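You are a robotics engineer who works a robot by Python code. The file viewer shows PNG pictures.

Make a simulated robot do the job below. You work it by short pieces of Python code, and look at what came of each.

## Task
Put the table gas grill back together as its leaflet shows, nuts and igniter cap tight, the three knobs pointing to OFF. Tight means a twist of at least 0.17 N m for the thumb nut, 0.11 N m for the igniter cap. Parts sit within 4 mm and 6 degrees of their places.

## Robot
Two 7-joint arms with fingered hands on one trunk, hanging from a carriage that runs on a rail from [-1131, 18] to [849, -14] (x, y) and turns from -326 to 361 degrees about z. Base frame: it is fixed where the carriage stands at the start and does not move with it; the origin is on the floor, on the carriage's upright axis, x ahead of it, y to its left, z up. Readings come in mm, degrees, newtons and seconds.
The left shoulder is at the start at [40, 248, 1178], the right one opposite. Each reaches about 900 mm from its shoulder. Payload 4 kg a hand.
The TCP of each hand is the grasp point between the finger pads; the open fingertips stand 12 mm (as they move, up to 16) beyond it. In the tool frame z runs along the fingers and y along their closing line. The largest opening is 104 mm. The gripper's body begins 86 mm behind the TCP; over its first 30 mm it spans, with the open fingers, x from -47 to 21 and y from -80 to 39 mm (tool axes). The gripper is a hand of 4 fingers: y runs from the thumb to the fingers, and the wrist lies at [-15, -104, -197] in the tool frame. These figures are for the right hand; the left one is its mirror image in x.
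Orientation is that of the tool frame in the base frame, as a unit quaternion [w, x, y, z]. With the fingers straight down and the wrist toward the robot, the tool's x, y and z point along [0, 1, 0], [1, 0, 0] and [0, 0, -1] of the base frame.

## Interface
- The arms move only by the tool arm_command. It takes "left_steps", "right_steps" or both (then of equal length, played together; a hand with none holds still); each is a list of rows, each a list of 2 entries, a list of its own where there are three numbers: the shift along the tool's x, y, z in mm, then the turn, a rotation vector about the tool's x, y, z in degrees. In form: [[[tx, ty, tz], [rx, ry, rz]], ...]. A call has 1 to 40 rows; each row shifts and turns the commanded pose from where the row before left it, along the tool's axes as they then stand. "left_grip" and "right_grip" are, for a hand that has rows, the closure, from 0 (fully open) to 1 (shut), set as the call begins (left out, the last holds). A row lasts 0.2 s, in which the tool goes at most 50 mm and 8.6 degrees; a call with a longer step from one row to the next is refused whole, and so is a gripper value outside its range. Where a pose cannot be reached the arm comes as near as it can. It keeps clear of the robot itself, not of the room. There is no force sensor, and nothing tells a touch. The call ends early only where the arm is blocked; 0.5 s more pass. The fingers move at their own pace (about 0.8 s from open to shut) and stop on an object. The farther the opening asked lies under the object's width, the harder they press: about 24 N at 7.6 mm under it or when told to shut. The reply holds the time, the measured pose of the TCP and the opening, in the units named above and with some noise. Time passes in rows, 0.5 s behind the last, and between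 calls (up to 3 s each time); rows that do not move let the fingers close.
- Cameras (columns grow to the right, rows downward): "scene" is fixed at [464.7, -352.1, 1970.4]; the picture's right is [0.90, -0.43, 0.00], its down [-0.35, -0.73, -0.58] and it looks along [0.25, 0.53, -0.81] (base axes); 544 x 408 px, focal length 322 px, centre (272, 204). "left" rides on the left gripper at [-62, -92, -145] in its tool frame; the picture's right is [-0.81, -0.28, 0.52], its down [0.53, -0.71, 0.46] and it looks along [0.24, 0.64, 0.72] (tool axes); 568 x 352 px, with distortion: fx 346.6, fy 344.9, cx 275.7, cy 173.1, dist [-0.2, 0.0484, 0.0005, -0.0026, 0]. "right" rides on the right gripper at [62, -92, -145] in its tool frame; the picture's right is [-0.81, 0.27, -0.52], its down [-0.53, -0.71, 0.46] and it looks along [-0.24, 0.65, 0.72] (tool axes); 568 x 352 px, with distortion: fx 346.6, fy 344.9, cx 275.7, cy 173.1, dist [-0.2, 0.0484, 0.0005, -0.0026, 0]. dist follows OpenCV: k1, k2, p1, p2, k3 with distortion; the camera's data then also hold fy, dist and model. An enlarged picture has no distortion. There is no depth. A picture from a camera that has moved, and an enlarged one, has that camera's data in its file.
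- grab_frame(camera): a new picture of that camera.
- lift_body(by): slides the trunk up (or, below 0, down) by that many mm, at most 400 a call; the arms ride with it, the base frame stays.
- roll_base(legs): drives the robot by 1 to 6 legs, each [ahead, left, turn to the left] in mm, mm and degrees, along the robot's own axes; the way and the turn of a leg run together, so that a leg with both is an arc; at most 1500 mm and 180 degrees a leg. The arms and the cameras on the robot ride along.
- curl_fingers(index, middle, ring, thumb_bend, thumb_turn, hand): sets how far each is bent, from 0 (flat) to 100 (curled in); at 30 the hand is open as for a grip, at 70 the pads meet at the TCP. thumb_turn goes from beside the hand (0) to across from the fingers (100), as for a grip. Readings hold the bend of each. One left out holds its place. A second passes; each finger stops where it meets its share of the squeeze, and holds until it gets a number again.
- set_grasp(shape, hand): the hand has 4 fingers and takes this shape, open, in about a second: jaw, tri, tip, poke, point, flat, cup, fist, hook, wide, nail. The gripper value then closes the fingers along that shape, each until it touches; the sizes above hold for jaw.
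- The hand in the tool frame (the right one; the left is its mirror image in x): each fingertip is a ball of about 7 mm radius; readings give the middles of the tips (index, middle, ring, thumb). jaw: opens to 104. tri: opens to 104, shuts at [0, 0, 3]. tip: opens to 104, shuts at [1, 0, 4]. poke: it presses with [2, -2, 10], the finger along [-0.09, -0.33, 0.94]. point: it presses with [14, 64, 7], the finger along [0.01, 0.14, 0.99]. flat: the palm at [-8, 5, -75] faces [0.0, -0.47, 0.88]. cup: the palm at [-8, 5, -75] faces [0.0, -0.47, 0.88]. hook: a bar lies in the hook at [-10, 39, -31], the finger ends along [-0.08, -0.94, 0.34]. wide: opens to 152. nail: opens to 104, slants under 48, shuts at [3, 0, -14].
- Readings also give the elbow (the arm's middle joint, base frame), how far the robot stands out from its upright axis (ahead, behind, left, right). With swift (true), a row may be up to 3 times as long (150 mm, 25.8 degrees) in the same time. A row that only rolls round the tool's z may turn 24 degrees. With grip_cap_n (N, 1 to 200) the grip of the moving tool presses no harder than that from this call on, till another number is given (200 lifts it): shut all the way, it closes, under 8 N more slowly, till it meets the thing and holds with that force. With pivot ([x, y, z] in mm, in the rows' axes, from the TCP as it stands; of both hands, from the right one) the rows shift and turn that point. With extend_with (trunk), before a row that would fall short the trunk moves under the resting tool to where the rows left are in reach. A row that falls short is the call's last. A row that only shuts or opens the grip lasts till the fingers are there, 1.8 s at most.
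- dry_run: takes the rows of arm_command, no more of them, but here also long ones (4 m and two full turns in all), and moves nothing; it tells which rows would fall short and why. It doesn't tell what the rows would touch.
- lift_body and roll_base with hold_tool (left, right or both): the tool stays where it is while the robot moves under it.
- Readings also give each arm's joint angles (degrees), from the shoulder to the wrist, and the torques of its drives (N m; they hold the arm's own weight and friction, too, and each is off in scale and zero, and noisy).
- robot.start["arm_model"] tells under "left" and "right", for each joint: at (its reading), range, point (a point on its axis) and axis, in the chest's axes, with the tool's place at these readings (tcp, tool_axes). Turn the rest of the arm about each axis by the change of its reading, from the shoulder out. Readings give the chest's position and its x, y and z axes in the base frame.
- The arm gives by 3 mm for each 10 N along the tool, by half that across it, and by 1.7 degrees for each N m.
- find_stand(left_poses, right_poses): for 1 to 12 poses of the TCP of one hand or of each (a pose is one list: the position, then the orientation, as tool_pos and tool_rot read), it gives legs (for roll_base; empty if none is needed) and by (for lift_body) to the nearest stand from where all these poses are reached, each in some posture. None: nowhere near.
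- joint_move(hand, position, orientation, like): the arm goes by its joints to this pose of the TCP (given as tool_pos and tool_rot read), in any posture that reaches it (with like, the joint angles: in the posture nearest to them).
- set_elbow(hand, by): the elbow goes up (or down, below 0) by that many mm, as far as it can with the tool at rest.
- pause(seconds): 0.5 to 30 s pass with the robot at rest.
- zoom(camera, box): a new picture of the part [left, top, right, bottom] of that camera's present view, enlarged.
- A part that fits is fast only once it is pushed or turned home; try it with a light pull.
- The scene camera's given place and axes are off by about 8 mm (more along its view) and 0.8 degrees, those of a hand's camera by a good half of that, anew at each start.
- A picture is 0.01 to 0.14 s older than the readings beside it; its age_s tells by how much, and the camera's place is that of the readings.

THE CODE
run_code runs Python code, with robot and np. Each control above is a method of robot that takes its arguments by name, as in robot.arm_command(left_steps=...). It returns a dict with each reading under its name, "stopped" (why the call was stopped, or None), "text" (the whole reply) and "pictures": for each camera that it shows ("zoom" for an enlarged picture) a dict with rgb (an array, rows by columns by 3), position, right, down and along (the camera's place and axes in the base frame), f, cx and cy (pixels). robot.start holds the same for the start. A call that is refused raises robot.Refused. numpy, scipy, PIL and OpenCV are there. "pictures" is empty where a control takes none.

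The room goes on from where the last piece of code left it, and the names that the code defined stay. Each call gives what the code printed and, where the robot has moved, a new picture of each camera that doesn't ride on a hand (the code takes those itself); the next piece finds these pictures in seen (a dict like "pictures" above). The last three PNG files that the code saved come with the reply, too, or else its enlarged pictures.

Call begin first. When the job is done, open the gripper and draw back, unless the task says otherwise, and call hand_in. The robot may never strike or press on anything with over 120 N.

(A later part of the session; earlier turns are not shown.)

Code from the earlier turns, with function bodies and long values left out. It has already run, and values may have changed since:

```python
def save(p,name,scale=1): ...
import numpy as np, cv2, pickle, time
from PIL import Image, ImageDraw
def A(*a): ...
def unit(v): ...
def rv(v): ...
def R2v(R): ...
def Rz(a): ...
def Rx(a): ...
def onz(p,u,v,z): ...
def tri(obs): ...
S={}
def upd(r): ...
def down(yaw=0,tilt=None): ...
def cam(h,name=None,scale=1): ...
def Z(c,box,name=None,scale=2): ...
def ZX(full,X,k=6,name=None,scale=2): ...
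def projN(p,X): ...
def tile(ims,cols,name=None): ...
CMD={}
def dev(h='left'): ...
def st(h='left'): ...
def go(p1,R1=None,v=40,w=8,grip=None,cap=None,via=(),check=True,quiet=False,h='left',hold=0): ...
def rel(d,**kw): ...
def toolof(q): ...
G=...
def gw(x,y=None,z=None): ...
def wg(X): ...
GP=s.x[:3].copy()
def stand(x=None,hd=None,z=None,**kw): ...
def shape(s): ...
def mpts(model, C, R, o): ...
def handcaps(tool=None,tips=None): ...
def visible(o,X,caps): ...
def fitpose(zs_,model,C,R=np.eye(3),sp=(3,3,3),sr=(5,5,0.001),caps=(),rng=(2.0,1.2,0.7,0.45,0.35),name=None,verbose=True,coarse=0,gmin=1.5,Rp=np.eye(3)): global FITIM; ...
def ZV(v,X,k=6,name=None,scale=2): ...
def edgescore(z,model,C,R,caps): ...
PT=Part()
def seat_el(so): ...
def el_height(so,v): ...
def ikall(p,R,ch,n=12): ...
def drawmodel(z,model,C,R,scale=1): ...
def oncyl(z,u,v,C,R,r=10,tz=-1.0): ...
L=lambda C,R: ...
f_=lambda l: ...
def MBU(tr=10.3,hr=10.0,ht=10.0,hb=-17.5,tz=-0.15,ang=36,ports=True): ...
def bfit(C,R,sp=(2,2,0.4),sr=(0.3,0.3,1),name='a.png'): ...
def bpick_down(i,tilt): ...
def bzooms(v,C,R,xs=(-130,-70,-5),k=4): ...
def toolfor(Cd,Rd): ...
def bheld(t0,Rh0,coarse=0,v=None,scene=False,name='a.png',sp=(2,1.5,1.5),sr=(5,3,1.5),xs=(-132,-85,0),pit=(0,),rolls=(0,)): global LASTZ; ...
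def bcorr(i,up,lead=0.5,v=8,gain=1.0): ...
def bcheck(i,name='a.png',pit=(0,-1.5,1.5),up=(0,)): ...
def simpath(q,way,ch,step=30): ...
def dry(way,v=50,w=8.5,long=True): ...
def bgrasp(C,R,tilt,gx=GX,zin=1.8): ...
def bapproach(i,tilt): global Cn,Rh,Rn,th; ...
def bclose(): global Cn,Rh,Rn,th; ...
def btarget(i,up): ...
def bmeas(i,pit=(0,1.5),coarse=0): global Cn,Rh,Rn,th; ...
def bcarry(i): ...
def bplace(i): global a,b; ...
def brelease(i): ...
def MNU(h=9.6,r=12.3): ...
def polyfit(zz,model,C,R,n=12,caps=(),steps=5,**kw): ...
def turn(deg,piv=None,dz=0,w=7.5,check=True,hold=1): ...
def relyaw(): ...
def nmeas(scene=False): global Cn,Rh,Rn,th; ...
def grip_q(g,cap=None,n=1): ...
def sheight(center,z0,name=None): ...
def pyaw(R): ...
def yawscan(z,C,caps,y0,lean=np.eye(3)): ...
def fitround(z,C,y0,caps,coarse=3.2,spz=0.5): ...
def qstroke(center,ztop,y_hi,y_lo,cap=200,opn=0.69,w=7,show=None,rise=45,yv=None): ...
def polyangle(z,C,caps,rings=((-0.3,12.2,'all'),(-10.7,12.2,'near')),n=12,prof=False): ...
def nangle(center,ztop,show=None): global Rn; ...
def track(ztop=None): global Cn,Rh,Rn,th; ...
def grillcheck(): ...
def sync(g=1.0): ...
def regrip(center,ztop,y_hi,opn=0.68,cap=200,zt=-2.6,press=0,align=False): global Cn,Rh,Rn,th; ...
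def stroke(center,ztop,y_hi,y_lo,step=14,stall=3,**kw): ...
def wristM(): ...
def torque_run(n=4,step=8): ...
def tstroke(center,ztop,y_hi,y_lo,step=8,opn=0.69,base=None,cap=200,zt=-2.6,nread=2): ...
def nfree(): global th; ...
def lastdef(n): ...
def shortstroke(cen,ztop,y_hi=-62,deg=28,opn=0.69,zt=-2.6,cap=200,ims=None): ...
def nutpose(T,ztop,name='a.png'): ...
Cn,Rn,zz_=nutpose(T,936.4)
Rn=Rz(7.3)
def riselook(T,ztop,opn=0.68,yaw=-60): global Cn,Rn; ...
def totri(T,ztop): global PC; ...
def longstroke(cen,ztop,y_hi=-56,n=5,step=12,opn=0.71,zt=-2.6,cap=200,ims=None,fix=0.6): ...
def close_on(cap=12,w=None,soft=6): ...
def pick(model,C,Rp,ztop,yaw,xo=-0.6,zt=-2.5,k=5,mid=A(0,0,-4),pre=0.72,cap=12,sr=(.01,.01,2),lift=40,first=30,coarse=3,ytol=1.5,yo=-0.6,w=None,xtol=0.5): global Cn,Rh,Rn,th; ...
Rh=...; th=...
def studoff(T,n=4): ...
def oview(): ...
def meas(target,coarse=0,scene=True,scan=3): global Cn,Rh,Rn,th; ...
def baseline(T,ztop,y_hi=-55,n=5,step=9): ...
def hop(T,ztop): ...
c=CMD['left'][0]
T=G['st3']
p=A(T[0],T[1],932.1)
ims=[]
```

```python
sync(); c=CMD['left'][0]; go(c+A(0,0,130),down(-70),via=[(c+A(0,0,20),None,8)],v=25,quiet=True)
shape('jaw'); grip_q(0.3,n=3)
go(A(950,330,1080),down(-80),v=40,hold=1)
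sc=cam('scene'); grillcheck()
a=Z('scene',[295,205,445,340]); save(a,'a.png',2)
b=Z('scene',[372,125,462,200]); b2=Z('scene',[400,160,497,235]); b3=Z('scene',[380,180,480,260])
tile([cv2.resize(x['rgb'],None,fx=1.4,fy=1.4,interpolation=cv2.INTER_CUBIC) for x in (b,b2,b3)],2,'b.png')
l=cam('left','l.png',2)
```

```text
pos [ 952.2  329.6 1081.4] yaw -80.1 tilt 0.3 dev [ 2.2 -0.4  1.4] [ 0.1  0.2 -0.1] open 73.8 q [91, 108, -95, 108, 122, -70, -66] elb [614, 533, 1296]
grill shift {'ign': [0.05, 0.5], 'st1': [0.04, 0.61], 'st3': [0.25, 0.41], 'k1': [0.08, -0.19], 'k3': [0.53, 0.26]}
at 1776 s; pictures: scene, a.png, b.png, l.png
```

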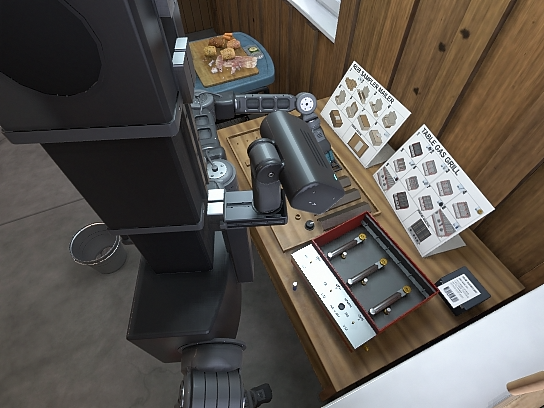

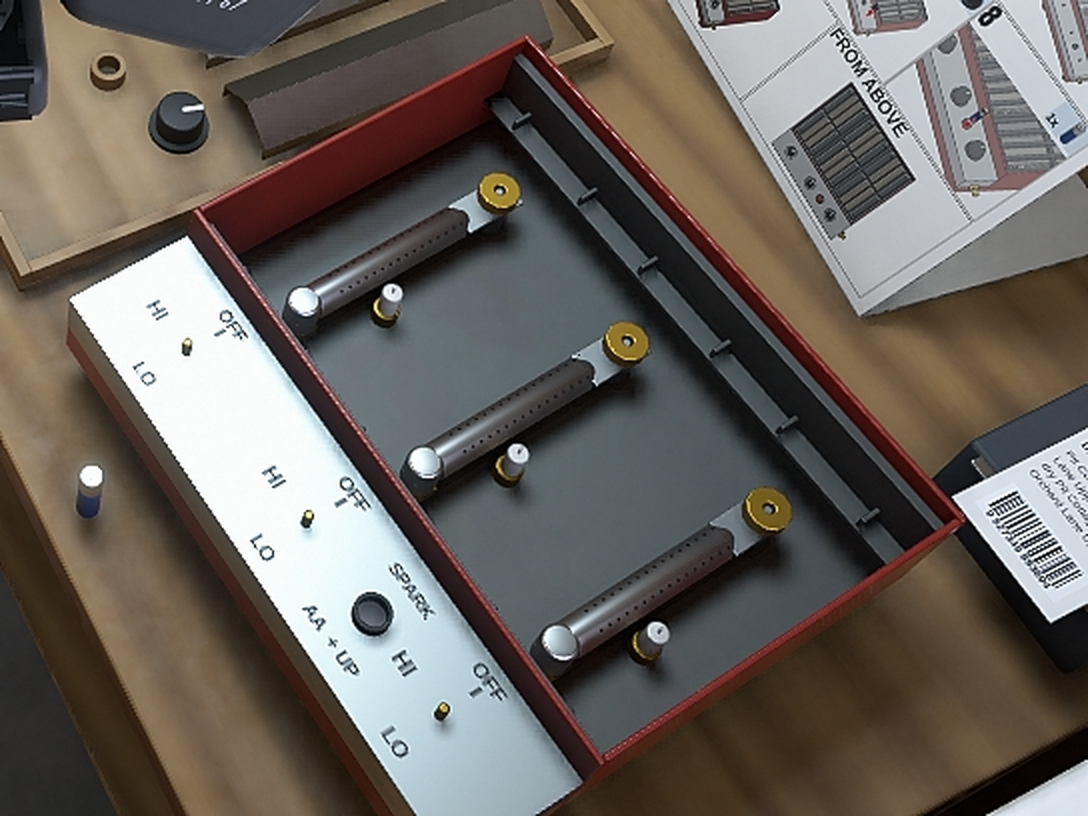

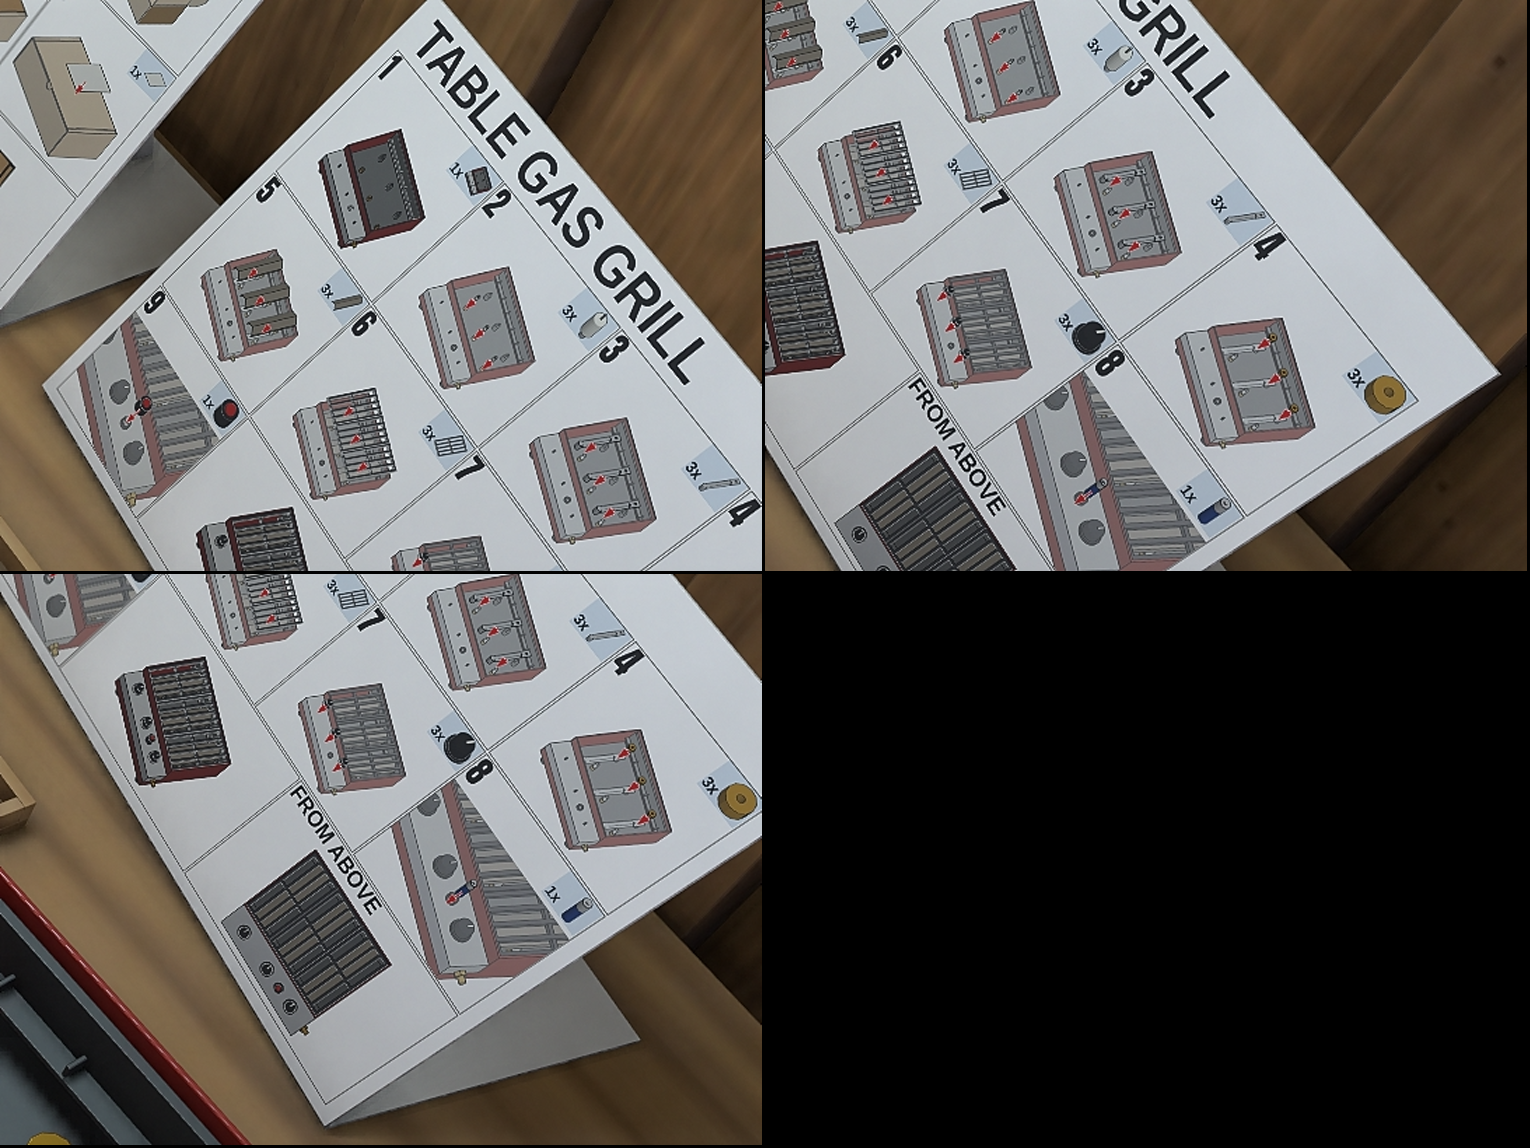

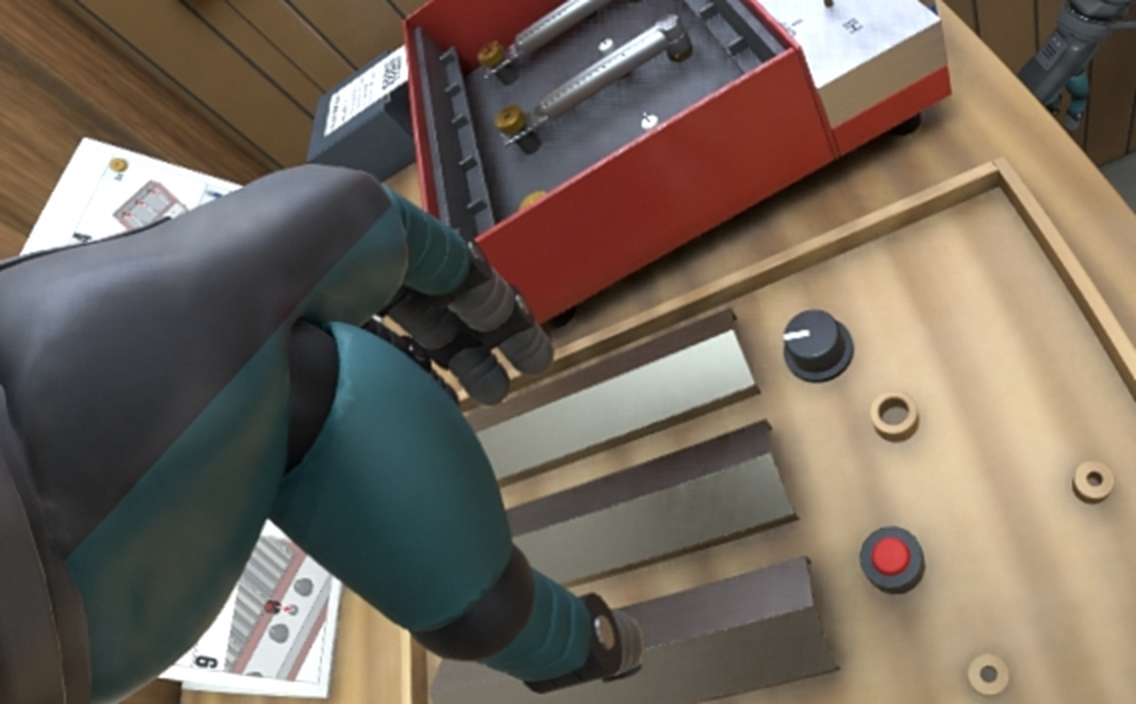

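```python
V1={'full':l,'z':{}}
zA=Z('left',[320,140,320+100,140+62]); zB=Z('left',[335,195,335+100,195+62]); zC=Z('left',[350,270,350+110,270+68])
sA=ZX(sc,A(940,180,880),6); sB=ZX(sc,A(1130,175,880),6)
tile([cv2.resize(x['rgb'],None,fx=1.3,fy=1.3,interpolation=cv2.INTER_CUBIC) for x in (zA,zB,zC)],2,'a.png')
tile([cv2.resize(x['rgb'],None,fx=1.5,fy=1.5,interpolation=cv2.INTER_CUBIC) for x in (sA,sB)],2,'b.png');
```

```text
at 1776 s; pictures: a.png, b.png
```

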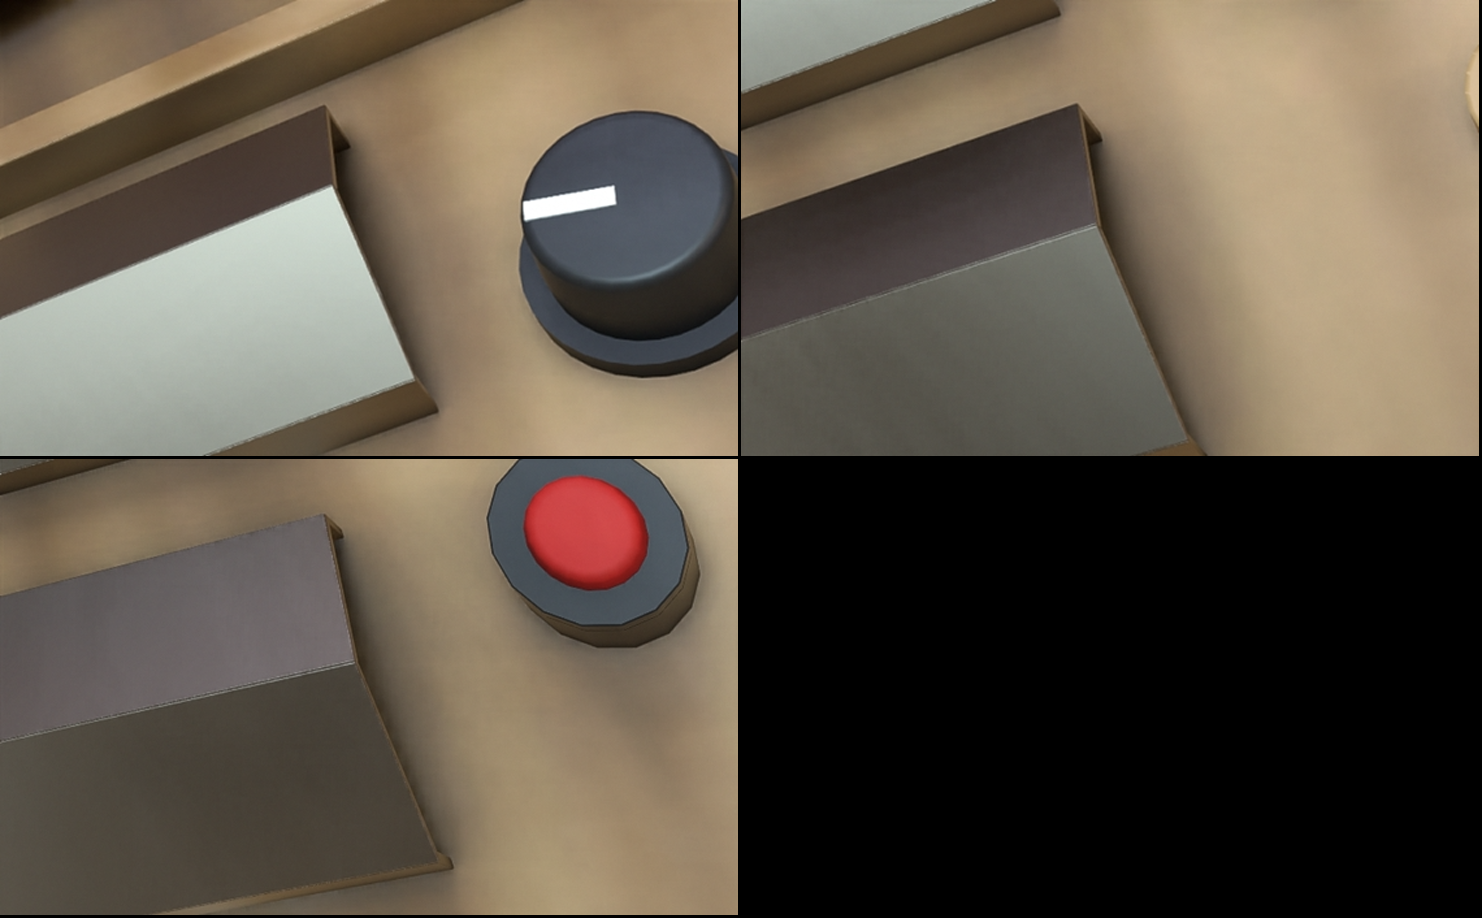

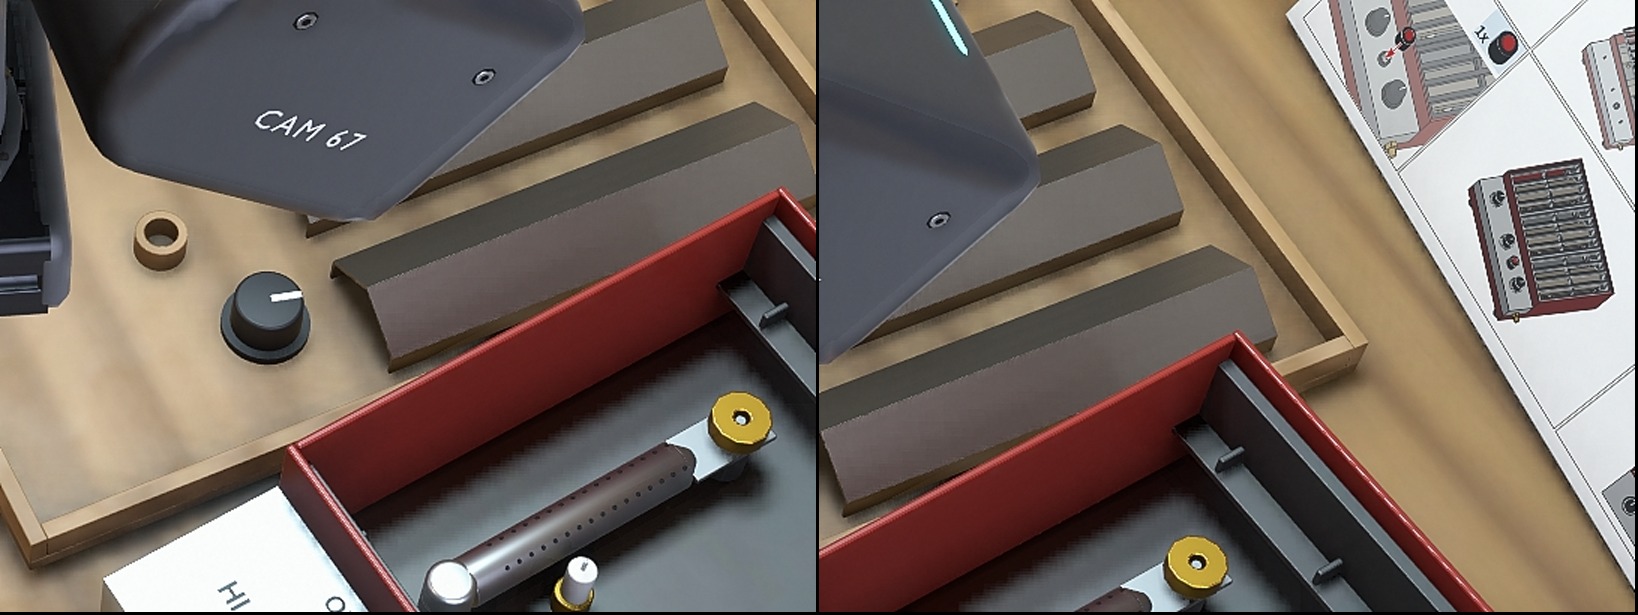

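```python
f1=lambda u,v:((u+.5)/1.3-.5,(v+.5)/1.3-.5); f2=lambda u,v:((u+.5)/1.5-.5,(v+.5)/1.5-.5)
pts={'eaveR':((325,106),(392,358)),'ridge':((332,186),(369,288)),'eaveL':((414,378),(334,263)),'botL':((438,411),(331,276)),'botR':((350,149),(389,372))}
TP={}
for k,(a,b) in pts.items():
    X,r=tri([(zA,*f1(*a)),(sA,*f2(*b))]); TP[k]=X; print(k,X,r)
ze=(TP['eaveR'][2]+TP['eaveL'][2])/2; zr=TP['ridge'][2]
for k,uv,z in (('eaveL',(1211-819,245),ze),('ridge',(1257-819,268),zr),('eaveR',(1277-819,335),ze),('botR',(1272-819,352),866.5)):
    X=onz(sB,*f2(*uv),z); print(k,X,np.linalg.norm((X-TP[k])[:2]),np.degrees(np.arctan2(*(X-TP[k])[[1,0]])))
print('B',[onz(zB,*f1(*uv),z).round(1) for uv,z in (((1078-741,104),ze),((1097-741,226),zr),((1188-741,440),ze))],[onz(sB,*f2(*uv),z).round(1) for uv,z in (((1117-819,124),ze),((1162-819,145),zr),((1183-819,209),ze))])
print('C',[onz(zC,*f1(*uv),z).round(1) for uv,z in (((325,515-459),ze),((354,663-459),zr),((438,861-459),ze))],[onz(sB,*f2(*uv),z).round(1) for uv,z in (((1026-819,11),ze),((1071-819,29),zr),((1096-819,91),ze))])
```

```text
eaveR [919.06 159.7  880.75] [0.17, 0.17]
ridge [920.5  186.85 898.16] [0.2, 0.2]
eaveL [921.12 214.22 879.8 ] [0.04, 0.04]
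botL [921.14 214.81 868.03] [0.16, 0.16]
botR [919.63 160.42 867.09] [0.09, 0.09]
eaveL [1142.85  207.45  880.27] 221.83382452198313 -1.7504723792640358
ridge [1143.09  178.6   898.16] 222.73594233255537 -2.122630012210543
eaveR [1140.74  152.41  880.27] 221.80094253155843 -1.8829383526814285
botR [1141.69  151.91  866.5 ] 222.22617605007113 -2.195797047546913
B [array([921.8, 237.3, 880.3]), array([922.8, 265.2, 898.2]), array([923.6, 292.8, 880.3])] [array([1143.6,  286.5,  880.3]), array([1144.4,  256.5,  898.2]), array([1143.1,  230.5,  880.3])]
C [array([924.3, 315.4, 880.3]), array([925.4, 343.3, 898.2]), array([926.1, 370.8, 880.3])] [array([1142.9,  365.7,  880.3]), array([1145.1,  334.9,  898.2]), array([1145.8,  308. ,  880.3])]
at 1776 s; pictures: none, as the robot has not moved
```

```python
_mpts0=mpts
def mpts(model,C,R,o):
    oc=R.T@(o-C); m2=[]
    for m in model:
        if m[0]=='fseg':
            mid=(A(m[1])+A(m[2]))/2
            if unit(oc-mid)@A(m[3])>0.08: m2.append(('seg',m[1],m[2],m[4] if len(m)>4 else 1))
        else: m2.append(m)
    return _mpts0(m2,C,R,o)
_vis0=visible
def visible(o,X,caps):
    ok=_vis0(o,X,caps); g=wg(X); go_=wg(o)
    below=g[:,2]<980
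    t=(980-g[:,2])/(go_[2]-g[:,2]); c=g+(go_-g)*t[:,None]
    ins=lambda q,m=0:(q[:,0]>-39-m)&(q[:,0]<199.5+m)&(np.abs(q[:,1])<175+m)
    ok&=~(below&ins(g)&~ins(c,-2.5))
    ok&=~(below&~ins(g,4)&ins(c,5))
    return ok
TL,TW,TE,TH=111.0,27.5,13.6,31.6
MT=[('seg',(-TL,0,TH),(0,0,TH),0.4),('seg',(0,0,TH),(TL,0,TH),0.4)]
for s in (1,-1):
    MT+=[('seg',(-TL,s*TW,TE),(0,s*TW,TE),0.4),('seg',(0,s*TW,TE),(TL,s*TW,TE),0.4),('fseg',(-TL,s*TW,0),(0,s*TW,0),(0,s,0),0.3),('fseg',(0,s*TW,0),(TL,s*TW,0),(0,s,0),0.3)]
    for e in (1,-1): MT+=[('seg',(e*TL,s*TW,TE),(e*TL,0,TH),0.8),('fseg',(e*TL,s*TW,0),(e*TL,s*TW,TE),(0,s,0),0.6)]
tents={'A':A(1031.6,183.0,866.6),'B':A(1033.5,261.2,866.6),'C':A(1035.4,339.3,866.6)}
shape('tri'); grip_q(0.42,n=3); print(S['left_opening'],S['left_fingertips'])
C=tents['C']; go(C+A(0,0,75),down(-92),via=[(C+A(0,0,170),down(-92))],v=30,hold=2)
l=cam('left','l.png',2)
```

```text
61.1 [[-8.0, 37.9, 3.4], [8.8, 37.2, 3.7], [25.2, -7.1, -54.9], [0.2, -36.1, 2.5]]
pos [1037.4  339.3  945. ] yaw -91.9 tilt 0.2 dev [2.  0.  3.4] [-0.2  0.   0.1] open 61.3 q [78, 84, -103, 77, 136, -64, -97] elb [734, 484, 1283]
at 1781 s; pictures: scene, l.png
```

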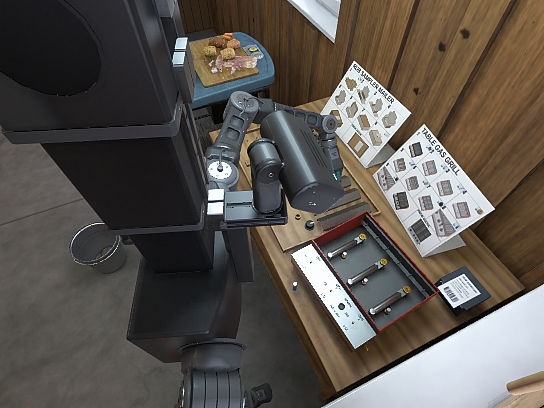

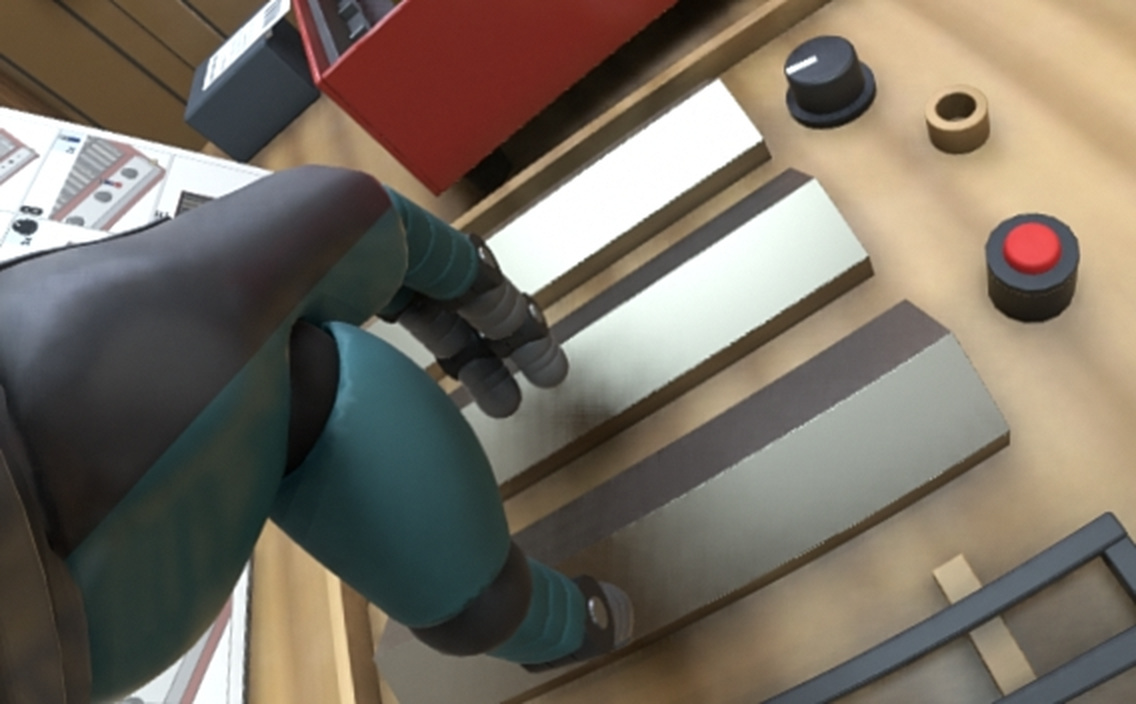

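```python
def mpts(model,C,R,o):
    oc=R.T@(o-C); m2=[]; near=np.linalg.norm(oc)<500
    for m in model:
        if near and getattr(PT,'half',False) and m[0] in('seg','fseg') and (m[1][0]+m[2][0])/2>1: continue
        if m[0]=='fseg':
            mid=(A(m[1])+A(m[2]))/2
            if unit(oc-mid)@A(m[3])>0.08: m2.append(('seg',m[1],m[2],m[4] if len(m)>4 else 1))
        else: m2.append(m)
    return _mpts0(m2,C,R,o)
PT.half=True
def overlay(zz,model,C,R,caps,name,cols=2,sc=1.3):
    ims=[]
    for z in zz:
        P,_=mpts(model,C,R,z['position']); X=C+P@R.T; uv=projN(z,X[visible(z['position'],X,caps)])
        I=Image.fromarray(z['rgb']); I=I.resize((int(I.width*sc),int(I.height*sc)),Image.BICUBIC); d=ImageDraw.Draw(I)
        for u,v in (uv+.5)*sc-.5: d.rectangle([u-1,v-1,u,v],fill=(0,255,0))
        ims.append(np.asarray(I))
    return tile(ims,cols,name)
def tfit(C,R,model=None,scene=False,sp=(3,3,0.3),sr=(.01,.01,2),coarse=2.4,name='a.png',v=None,Rp=np.eye(3),pts=((-95,0,18,3),(-45,0,15,3)),spts=((0,0,15,6),),rng=(2.0,1.2,0.7,0.5,0.4)):
    model=model or MT; v=v or {'full':cam('left'),'z':{}}; tool=toolof(v['full']); caps=handcaps(tool)
    zz=[ZV(v,C+R@A(q[:3]),q[3]) for q in pts]
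    if scene:
        s=cam('scene'); zz+=[ZX(s,C+R@A(q[:3]),q[3]) for q in spts]
    C2,R2=fitpose(zz,model,C,R,sp=sp,sr=sr,caps=caps,coarse=coarse,verbose=False,Rp=Rp,rng=rng)
    if name: overlay(zz,model,C2,R2,caps,name)
    global LASTZ; LASTZ=(v,zz)
    return C2,R2,tool
C,R_,tool=tfit(tents['C'],Rz(-2)); print(C,pyaw(R_),tool[1].T@(C-tool[0]))
```

```text
[1035.74  339.34  867.46] -1.9679022252101253 [-1.66 -0.92 77.49]
at 1781 s; pictures: a.png
```

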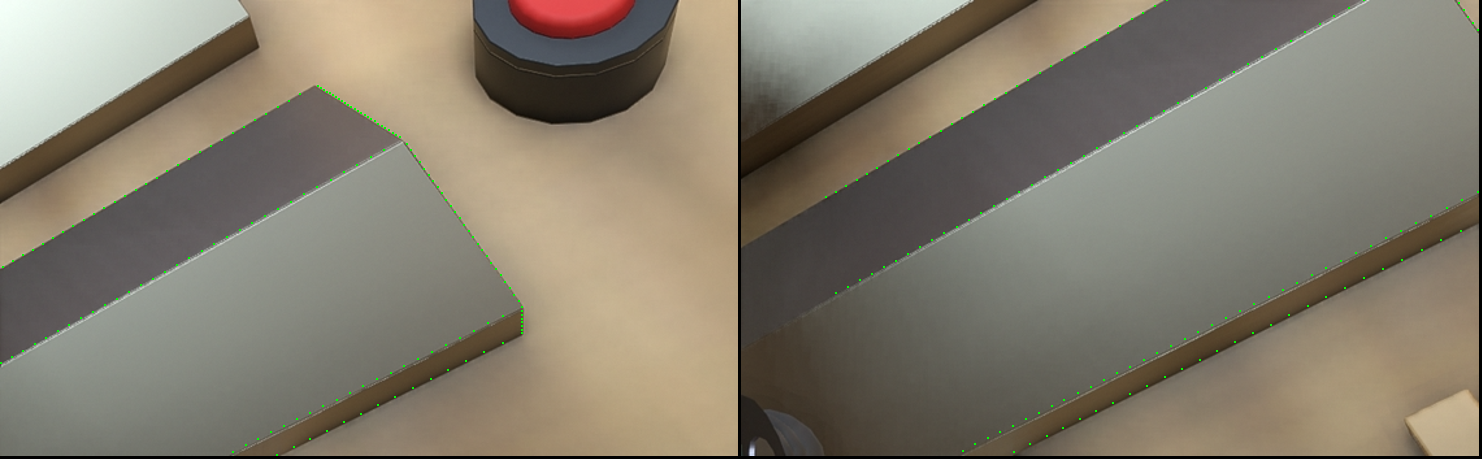

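```python
def tentmodel(TL,TW,TE,TH):
    MT=[('seg',(-TL,0,TH),(0,0,TH),0.4),('seg',(0,0,TH),(TL,0,TH),0.4)]
    for s in (1,-1):
        MT+=[('seg',(-TL,s*TW,TE),(0,s*TW,TE),0.4),('seg',(0,s*TW,TE),(TL,s*TW,TE),0.4),('fseg',(-TL,s*TW,0),(0,s*TW,0),(0,s,0),0.3),('fseg',(0,s*TW,0),(TL,s*TW,0),(0,s,0),0.3)]
        for e in (1,-1): MT+=[('seg',(e*TL,s*TW,TE),(e*TL,0,TH),0.8),('fseg',(e*TL,s*TW,0),(e*TL,s*TW,TE),(0,s,0),0.6)]
    return MT
zz=LASTZ[1]; caps=handcaps(tool); res=[]
for tw in (27.3,27.7):
  for te in (12.2,12.8):
    for thh in (30.4,31.0,31.6):
        m=tentmodel(111,tw,te,thh); C2,R2=fitpose(zz,m,C,R_,sp=(2,2,1),sr=(.01,.01,2),caps=caps,verbose=False,rng=(1.0,0.6,0.4))
        res.append((round(sum(edgescore(z,m,C2,R2,caps) for z in zz),3),tw,te,thh,C2.round(1).tolist()))
for r in sorted(res,reverse=True)[:5]: print(r)
_,TW,TE,TH,_=sorted(res,reverse=True)[0]; MT=tentmodel(111,TW,TE,TH)
C,R_,tool=tfit(C*A(1,1,0)+A(0,0,866.8),R_); print(C,pyaw(R_))
```

```text
(np.float64(5.509), 27.7, 12.2, 30.4, [1036.2, 340.2, 870.1])
(np.float64(5.476), 27.7, 12.2, 31.0, [1036.1, 340.1, 869.6])
(np.float64(5.473), 27.3, 12.2, 30.4, [1036.8, 341.2, 872.5])
(np.float64(5.415), 27.7, 12.8, 31.6, [1036.0, 339.9, 868.7])
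(np.float64(5.398), 27.7, 12.8, 31.0, [1036.0, 339.9, 869.1])
[1035.36  338.68  867.38] -1.9749381266169868
at 1781 s; pictures: a.png
```

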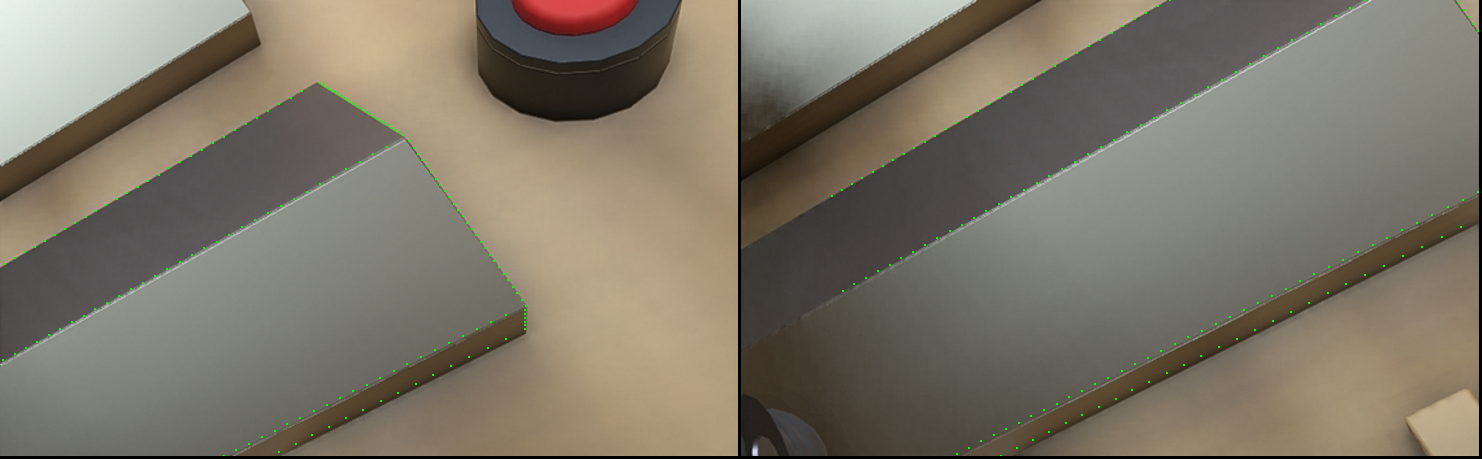

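```python
zz=LASTZ[1]; res=[]
for te in (12.2,12.8,13.4,14):
    for thh in (30.4,31.0,31.6,32.2):
        m=tentmodel(111,27.6,te,thh); C2,R2=fitpose(zz,m,C,R_,sp=(3,3,3),sr=(1.5,1.5,2),caps=caps,verbose=False,rng=(1.5,1.0,0.6,0.4))
        res.append((round(sum(edgescore(z,m,C2,R2,caps) for z in zz),3),te,thh,C2.round(1).tolist(),R2v(R2).round(2).tolist()))
for r in sorted(res,reverse=True)[:6]: print(r)
_,TE,TH,C2,w=sorted(res,reverse=True)[0]; overlay(zz,tentmodel(111,27.6,TE,TH),A(C2),rv(w),caps,'a.png');
```

```text
(np.float64(5.523), 12.8, 31.6, [1036.3, 340.2, 869.9], [-0.55, -0.28, -1.74])
(np.float64(5.521), 12.2, 31.0, [1036.4, 340.4, 870.8], [-0.43, -0.28, -1.74])
(np.float64(5.52), 12.2, 30.4, [1036.5, 340.7, 871.4], [0.03, -0.31, -1.73])
(np.float64(5.491), 12.8, 32.2, [1036.2, 339.9, 869.3], [-1.01, -0.22, -1.76])
(np.float64(5.485), 12.2, 31.6, [1036.3, 340.0, 870.1], [-0.89, -0.15, -1.82])
(np.float64(5.473), 12.8, 31.0, [1036.3, 340.4, 870.3], [-0.05, -0.28, -1.76])
at 1781 s; pictures: a.png
```

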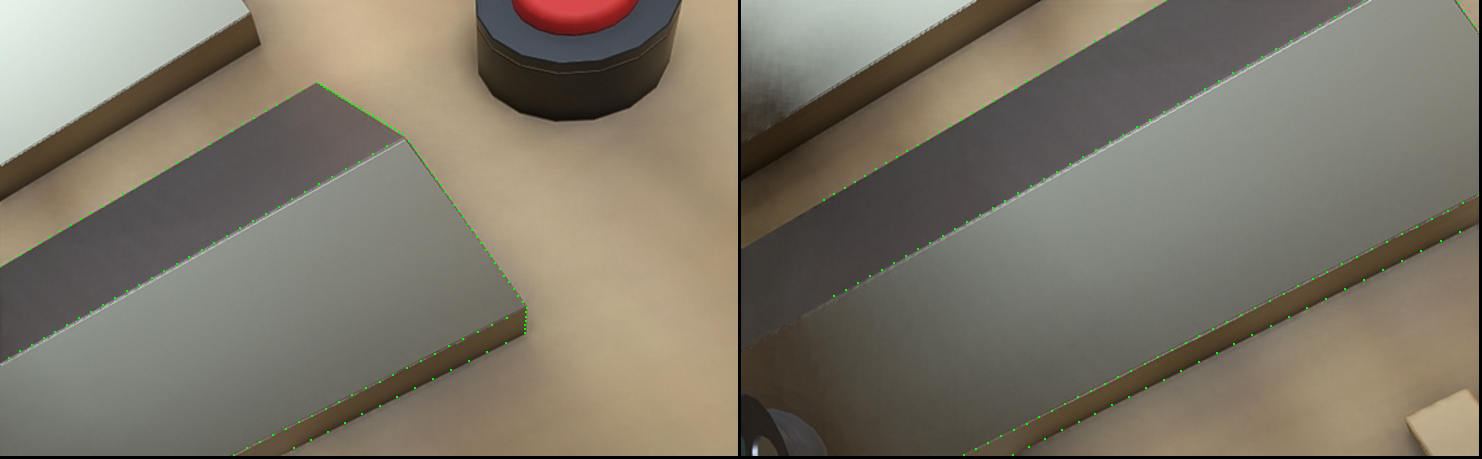

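```python
TW,TE,TH=28.0,13.0,31.9; MT=tentmodel(111,TW,TE,TH)
def tent_down(C,yaw,yo=1.2,xo=0.0,zg=12.9):
    # yo: tent centre in tool y
    R=down(yaw-90); Rt=Rz(yaw); C=A(C).copy()
    for h,vv in ((40,12),(24,6)):
        sync(); go(C+A(0,0,h)-R@A(xo,yo,0),R,v=vv,hold=2,quiet=True,check=(h>30))
        C,Rt,tool=tfit(C,Rt,name=None); C[2]=866.7; t=tool[1].T@(C-tool[0]); yaw=pyaw(Rt); R=down(yaw-90); print(h,'tent',C,'yaw %.2f'%yaw,'in tool',t)
    for i in range(3):
        if abs(t[1]-yo)<0.9 and abs(t[0]-xo)<2: break
        rel(R@A(t[0]-xo,t[1]-yo,0)*0.8,check=False,quiet=True,hold=1)
        C,Rt,tool=tfit(C,Rt,name=None); C[2]=866.7; t=tool[1].T@(C-tool[0]); print('  in tool',t)
    rel((0,0,-(t[2]-zg)),v=3,check=False,quiet=True,hold=1)
    C,Rt,tool=tfit(C,Rt); t=tool[1].T@(C-tool[0]); print('down: tent',C,'yaw %.2f'%pyaw(Rt),'in tool',t); st()
    return C,Rt
grip_q(0.41,n=2); print(S['left_opening'])
C,Rt=tent_down(A(1035.5,339.3,866.7),-1.9); l=cam('left','l.png',2)
```

```text
62.6
40 tent [1035.5  338.9  866.7] yaw -1.84 in tool [ 1.59  2.12 39.85]
24 tent [1035.43  340.16  866.7 ] yaw -1.71 in tool [-0.2   0.83 22.81]
down: tent [1035.9   339.87  866.64] yaw -1.83 in tool [-0.85  1.66 14.19]
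pos [1036.9  341.9  880.6] yaw -91.9 tilt 0.3 dev [ 1.4  1.8 -0.2] [-0.2  0.1 -0.1] open 62.5 q [73, 78, -108, 70, 144, -59, -106] elb [757, 468, 1266]
at 1785 s; pictures: scene, a.png, l.png
```

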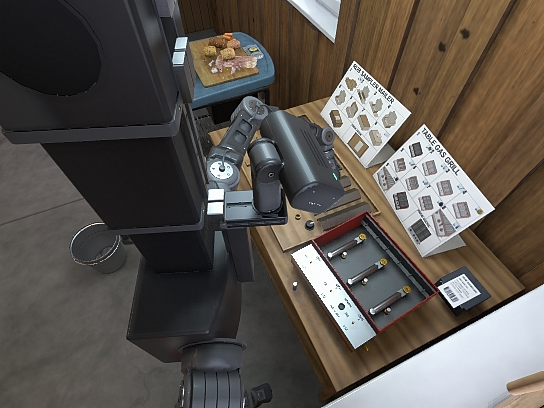

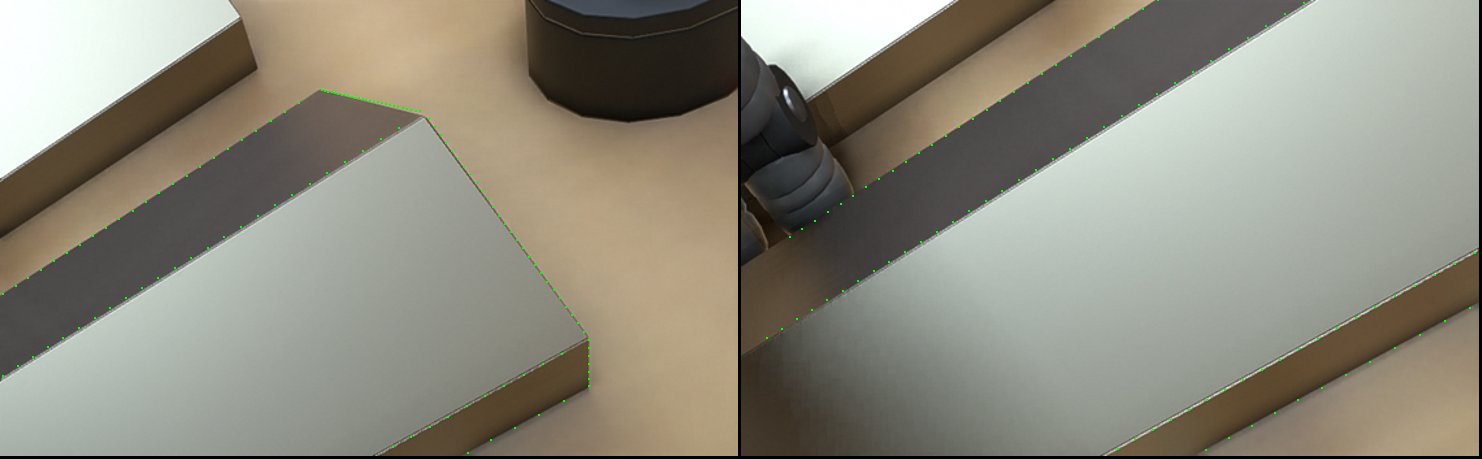

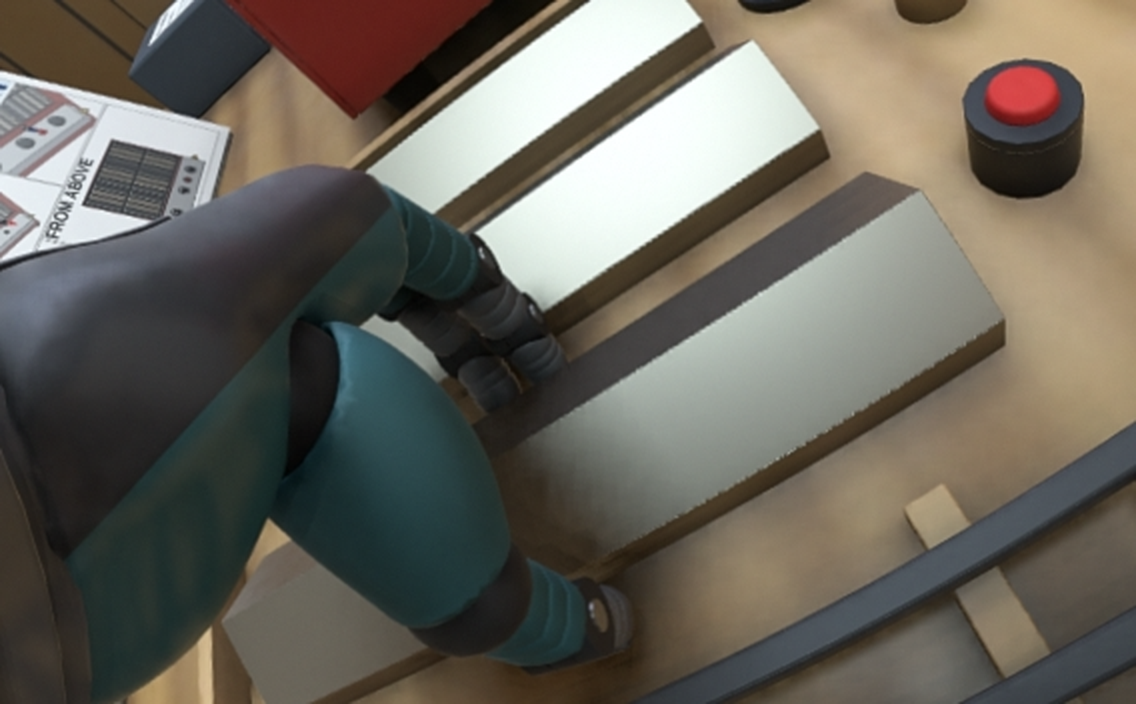

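```python
TH=31.3; MT=tentmodel(111,TW,TE,TH)
def theld(scene=False,name='a.png',coarse=1.2,sp=(2,1.5,1.5),sr=(2,2,2),v=None,model=None,**kw):
    global th,Rh,Cn,Rn
    v=v or {'full':cam('left'),'z':{}}; p,R=toolof(v['full'])
    Cn,Rn,_=tfit(p+R@th,R@Rh,model=model,scene=scene,sp=sp,sr=sr,coarse=coarse,v=v,name=name,Rp=R,**kw)
    th,Rh=R.T@(Cn-p),R.T@Rn; w=R2v(Rz(-pyaw(Rn))@Rn)
    print(' part',Cn,'yaw %.2f roll %.2f pitch %.2f'%(pyaw(Rn),w[0],w[1]),'| in hand',th,R2v(Rh@Rx(180)),'open',S['left_opening'])
rel((0,0,-2.6),v=1.3,check=False,hold=1)
C,Rt,tool=tfit(C,Rt,name=None); th=tool[1].T@(C-tool[0]); Rh=tool[1].T@Rt; print(th)
close_on(cap=14,w=57,soft=8); theld(name=None)
rel((0,0,15),v=4,check=False,hold=1); theld(); l=cam('left','l.png',2)
```

```text
pos [1038.2  341.4  879.2] yaw -91.9 tilt 0.3 dev [2.7 1.3 1. ] [-0.3  0.  -0.1] open 60.9 q [73, 78, -108, 69, 145, -59, -106] elb [762, 467, 1264]
[-1.95  2.04 12.81]
closing [54.6, 51.5, 51.5, 49.8, 49.4] tips [-9.1, 31.5, 3.5] [0.6, -33.7, 3.4]
 part [1036.01  341.93  867.63] yaw -1.58 roll -0.05 pitch -0.24 | in hand [-2.35 -0.5  12.44] [ 0.06  0.27 -0.2 ] open 49.4
pos [1035.6  340.2  890.8] yaw -91.8 tilt 0.2 dev [ 0.1  0.1 -2.4] [-0.2  0.   0. ] open 49.5 q [74, 79, -107, 71, 142, -60, -104] elb [756, 474, 1269]
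 part [1033.46  340.22  879.13] yaw -1.62 roll 0.10 pitch -0.46 | in hand [-2.21 -0.53 12.33] [ 0.29  0.5  -0.25] open 49.5
at 1791 s; pictures: scene, a.png, l.png
```

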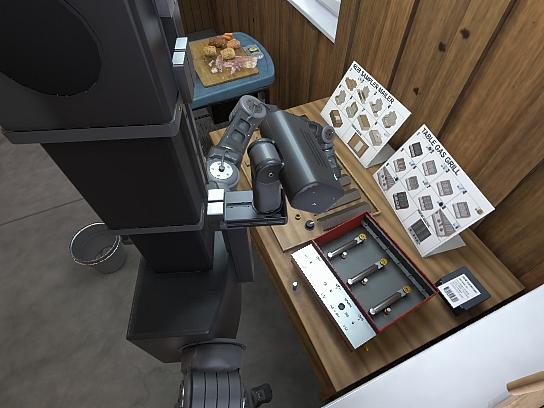

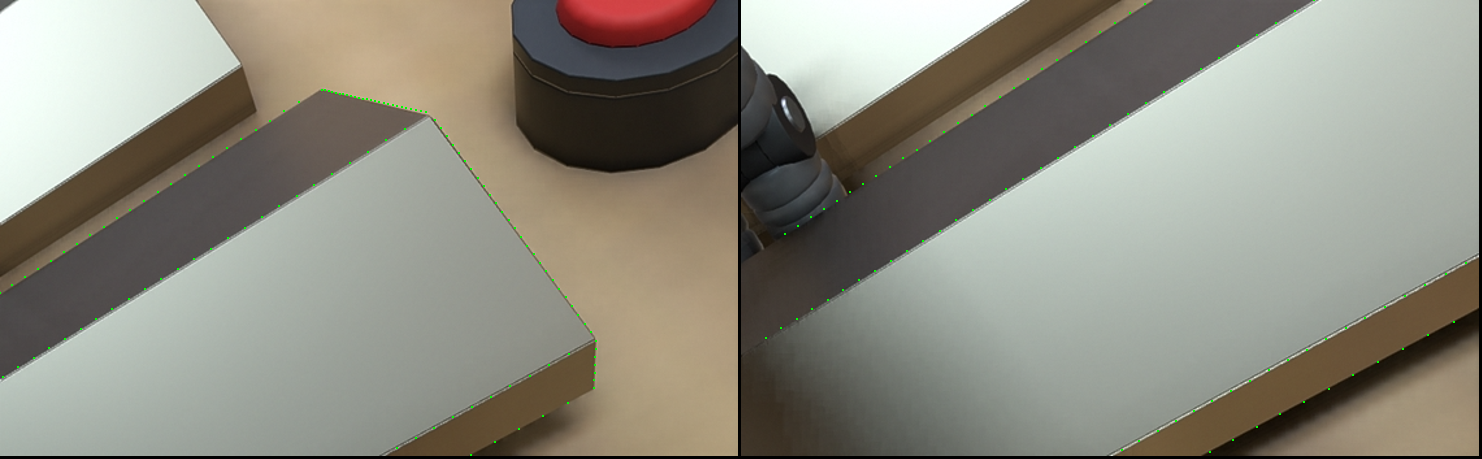

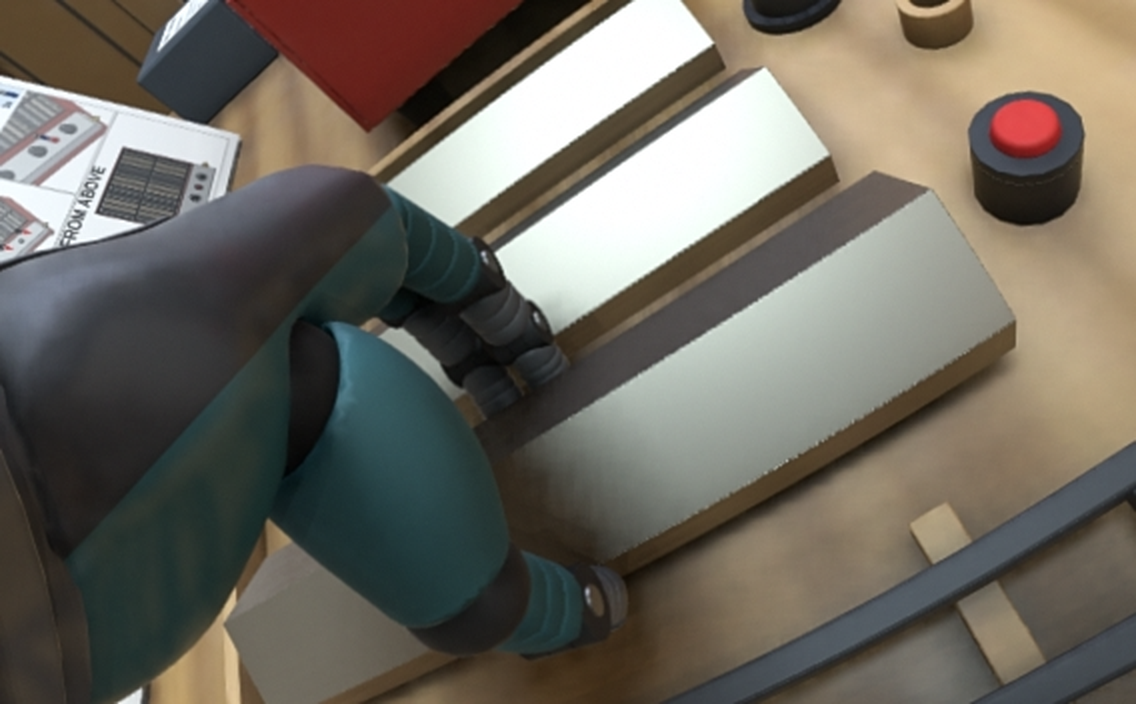

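```python
upd(robot.pause(seconds=3)); theld(name=None)
def toolfor(Cp,Rp):
    R=Rp@Rh.T; return A(Cp)-R@th,R
RG=Rz(GP[2])
p=CMD['left'][0]; pt,Rt=toolfor(gw(80.2,0,1002),RG)
go(pt,Rt,via=[(A(p[0],p[1],p[2]+30),None,10),(A(p[0],p[1],1035),None,25),(A(pt[0],pt[1],1035),Rt,30)],v=10,hold=2)
theld(scene=True,spts=((0,0,15,5),)); l=cam('left','l.png',2); print(wg(Cn))
```

```text
part [1033.33  340.03  878.79] yaw -1.64 roll 0.09 pitch -0.45 | in hand [-2.21 -0.53 12.33] [ 0.29  0.5  -0.25] open 49.5
pos [ 961.3  -71.3 1012. ] yaw -86.0 tilt 0.3 dev [ 0.5  0.4 -2.3] [ 0.2 -0.3 -0.2] open 48.8 q [91, 53, -105, 107, 97, -40, -16] elb [856, 357, 1296]
 part [959.48 -71.2  998.93] yaw 4.27 roll -0.28 pitch 0.41 | in hand [-2.06 -0.39 13.03] [-0.12 -0.15 -0.3 ] open 48.8
[ 81.19   0.1  998.93]
at 1799 s; pictures: scene, a.png, l.png
```

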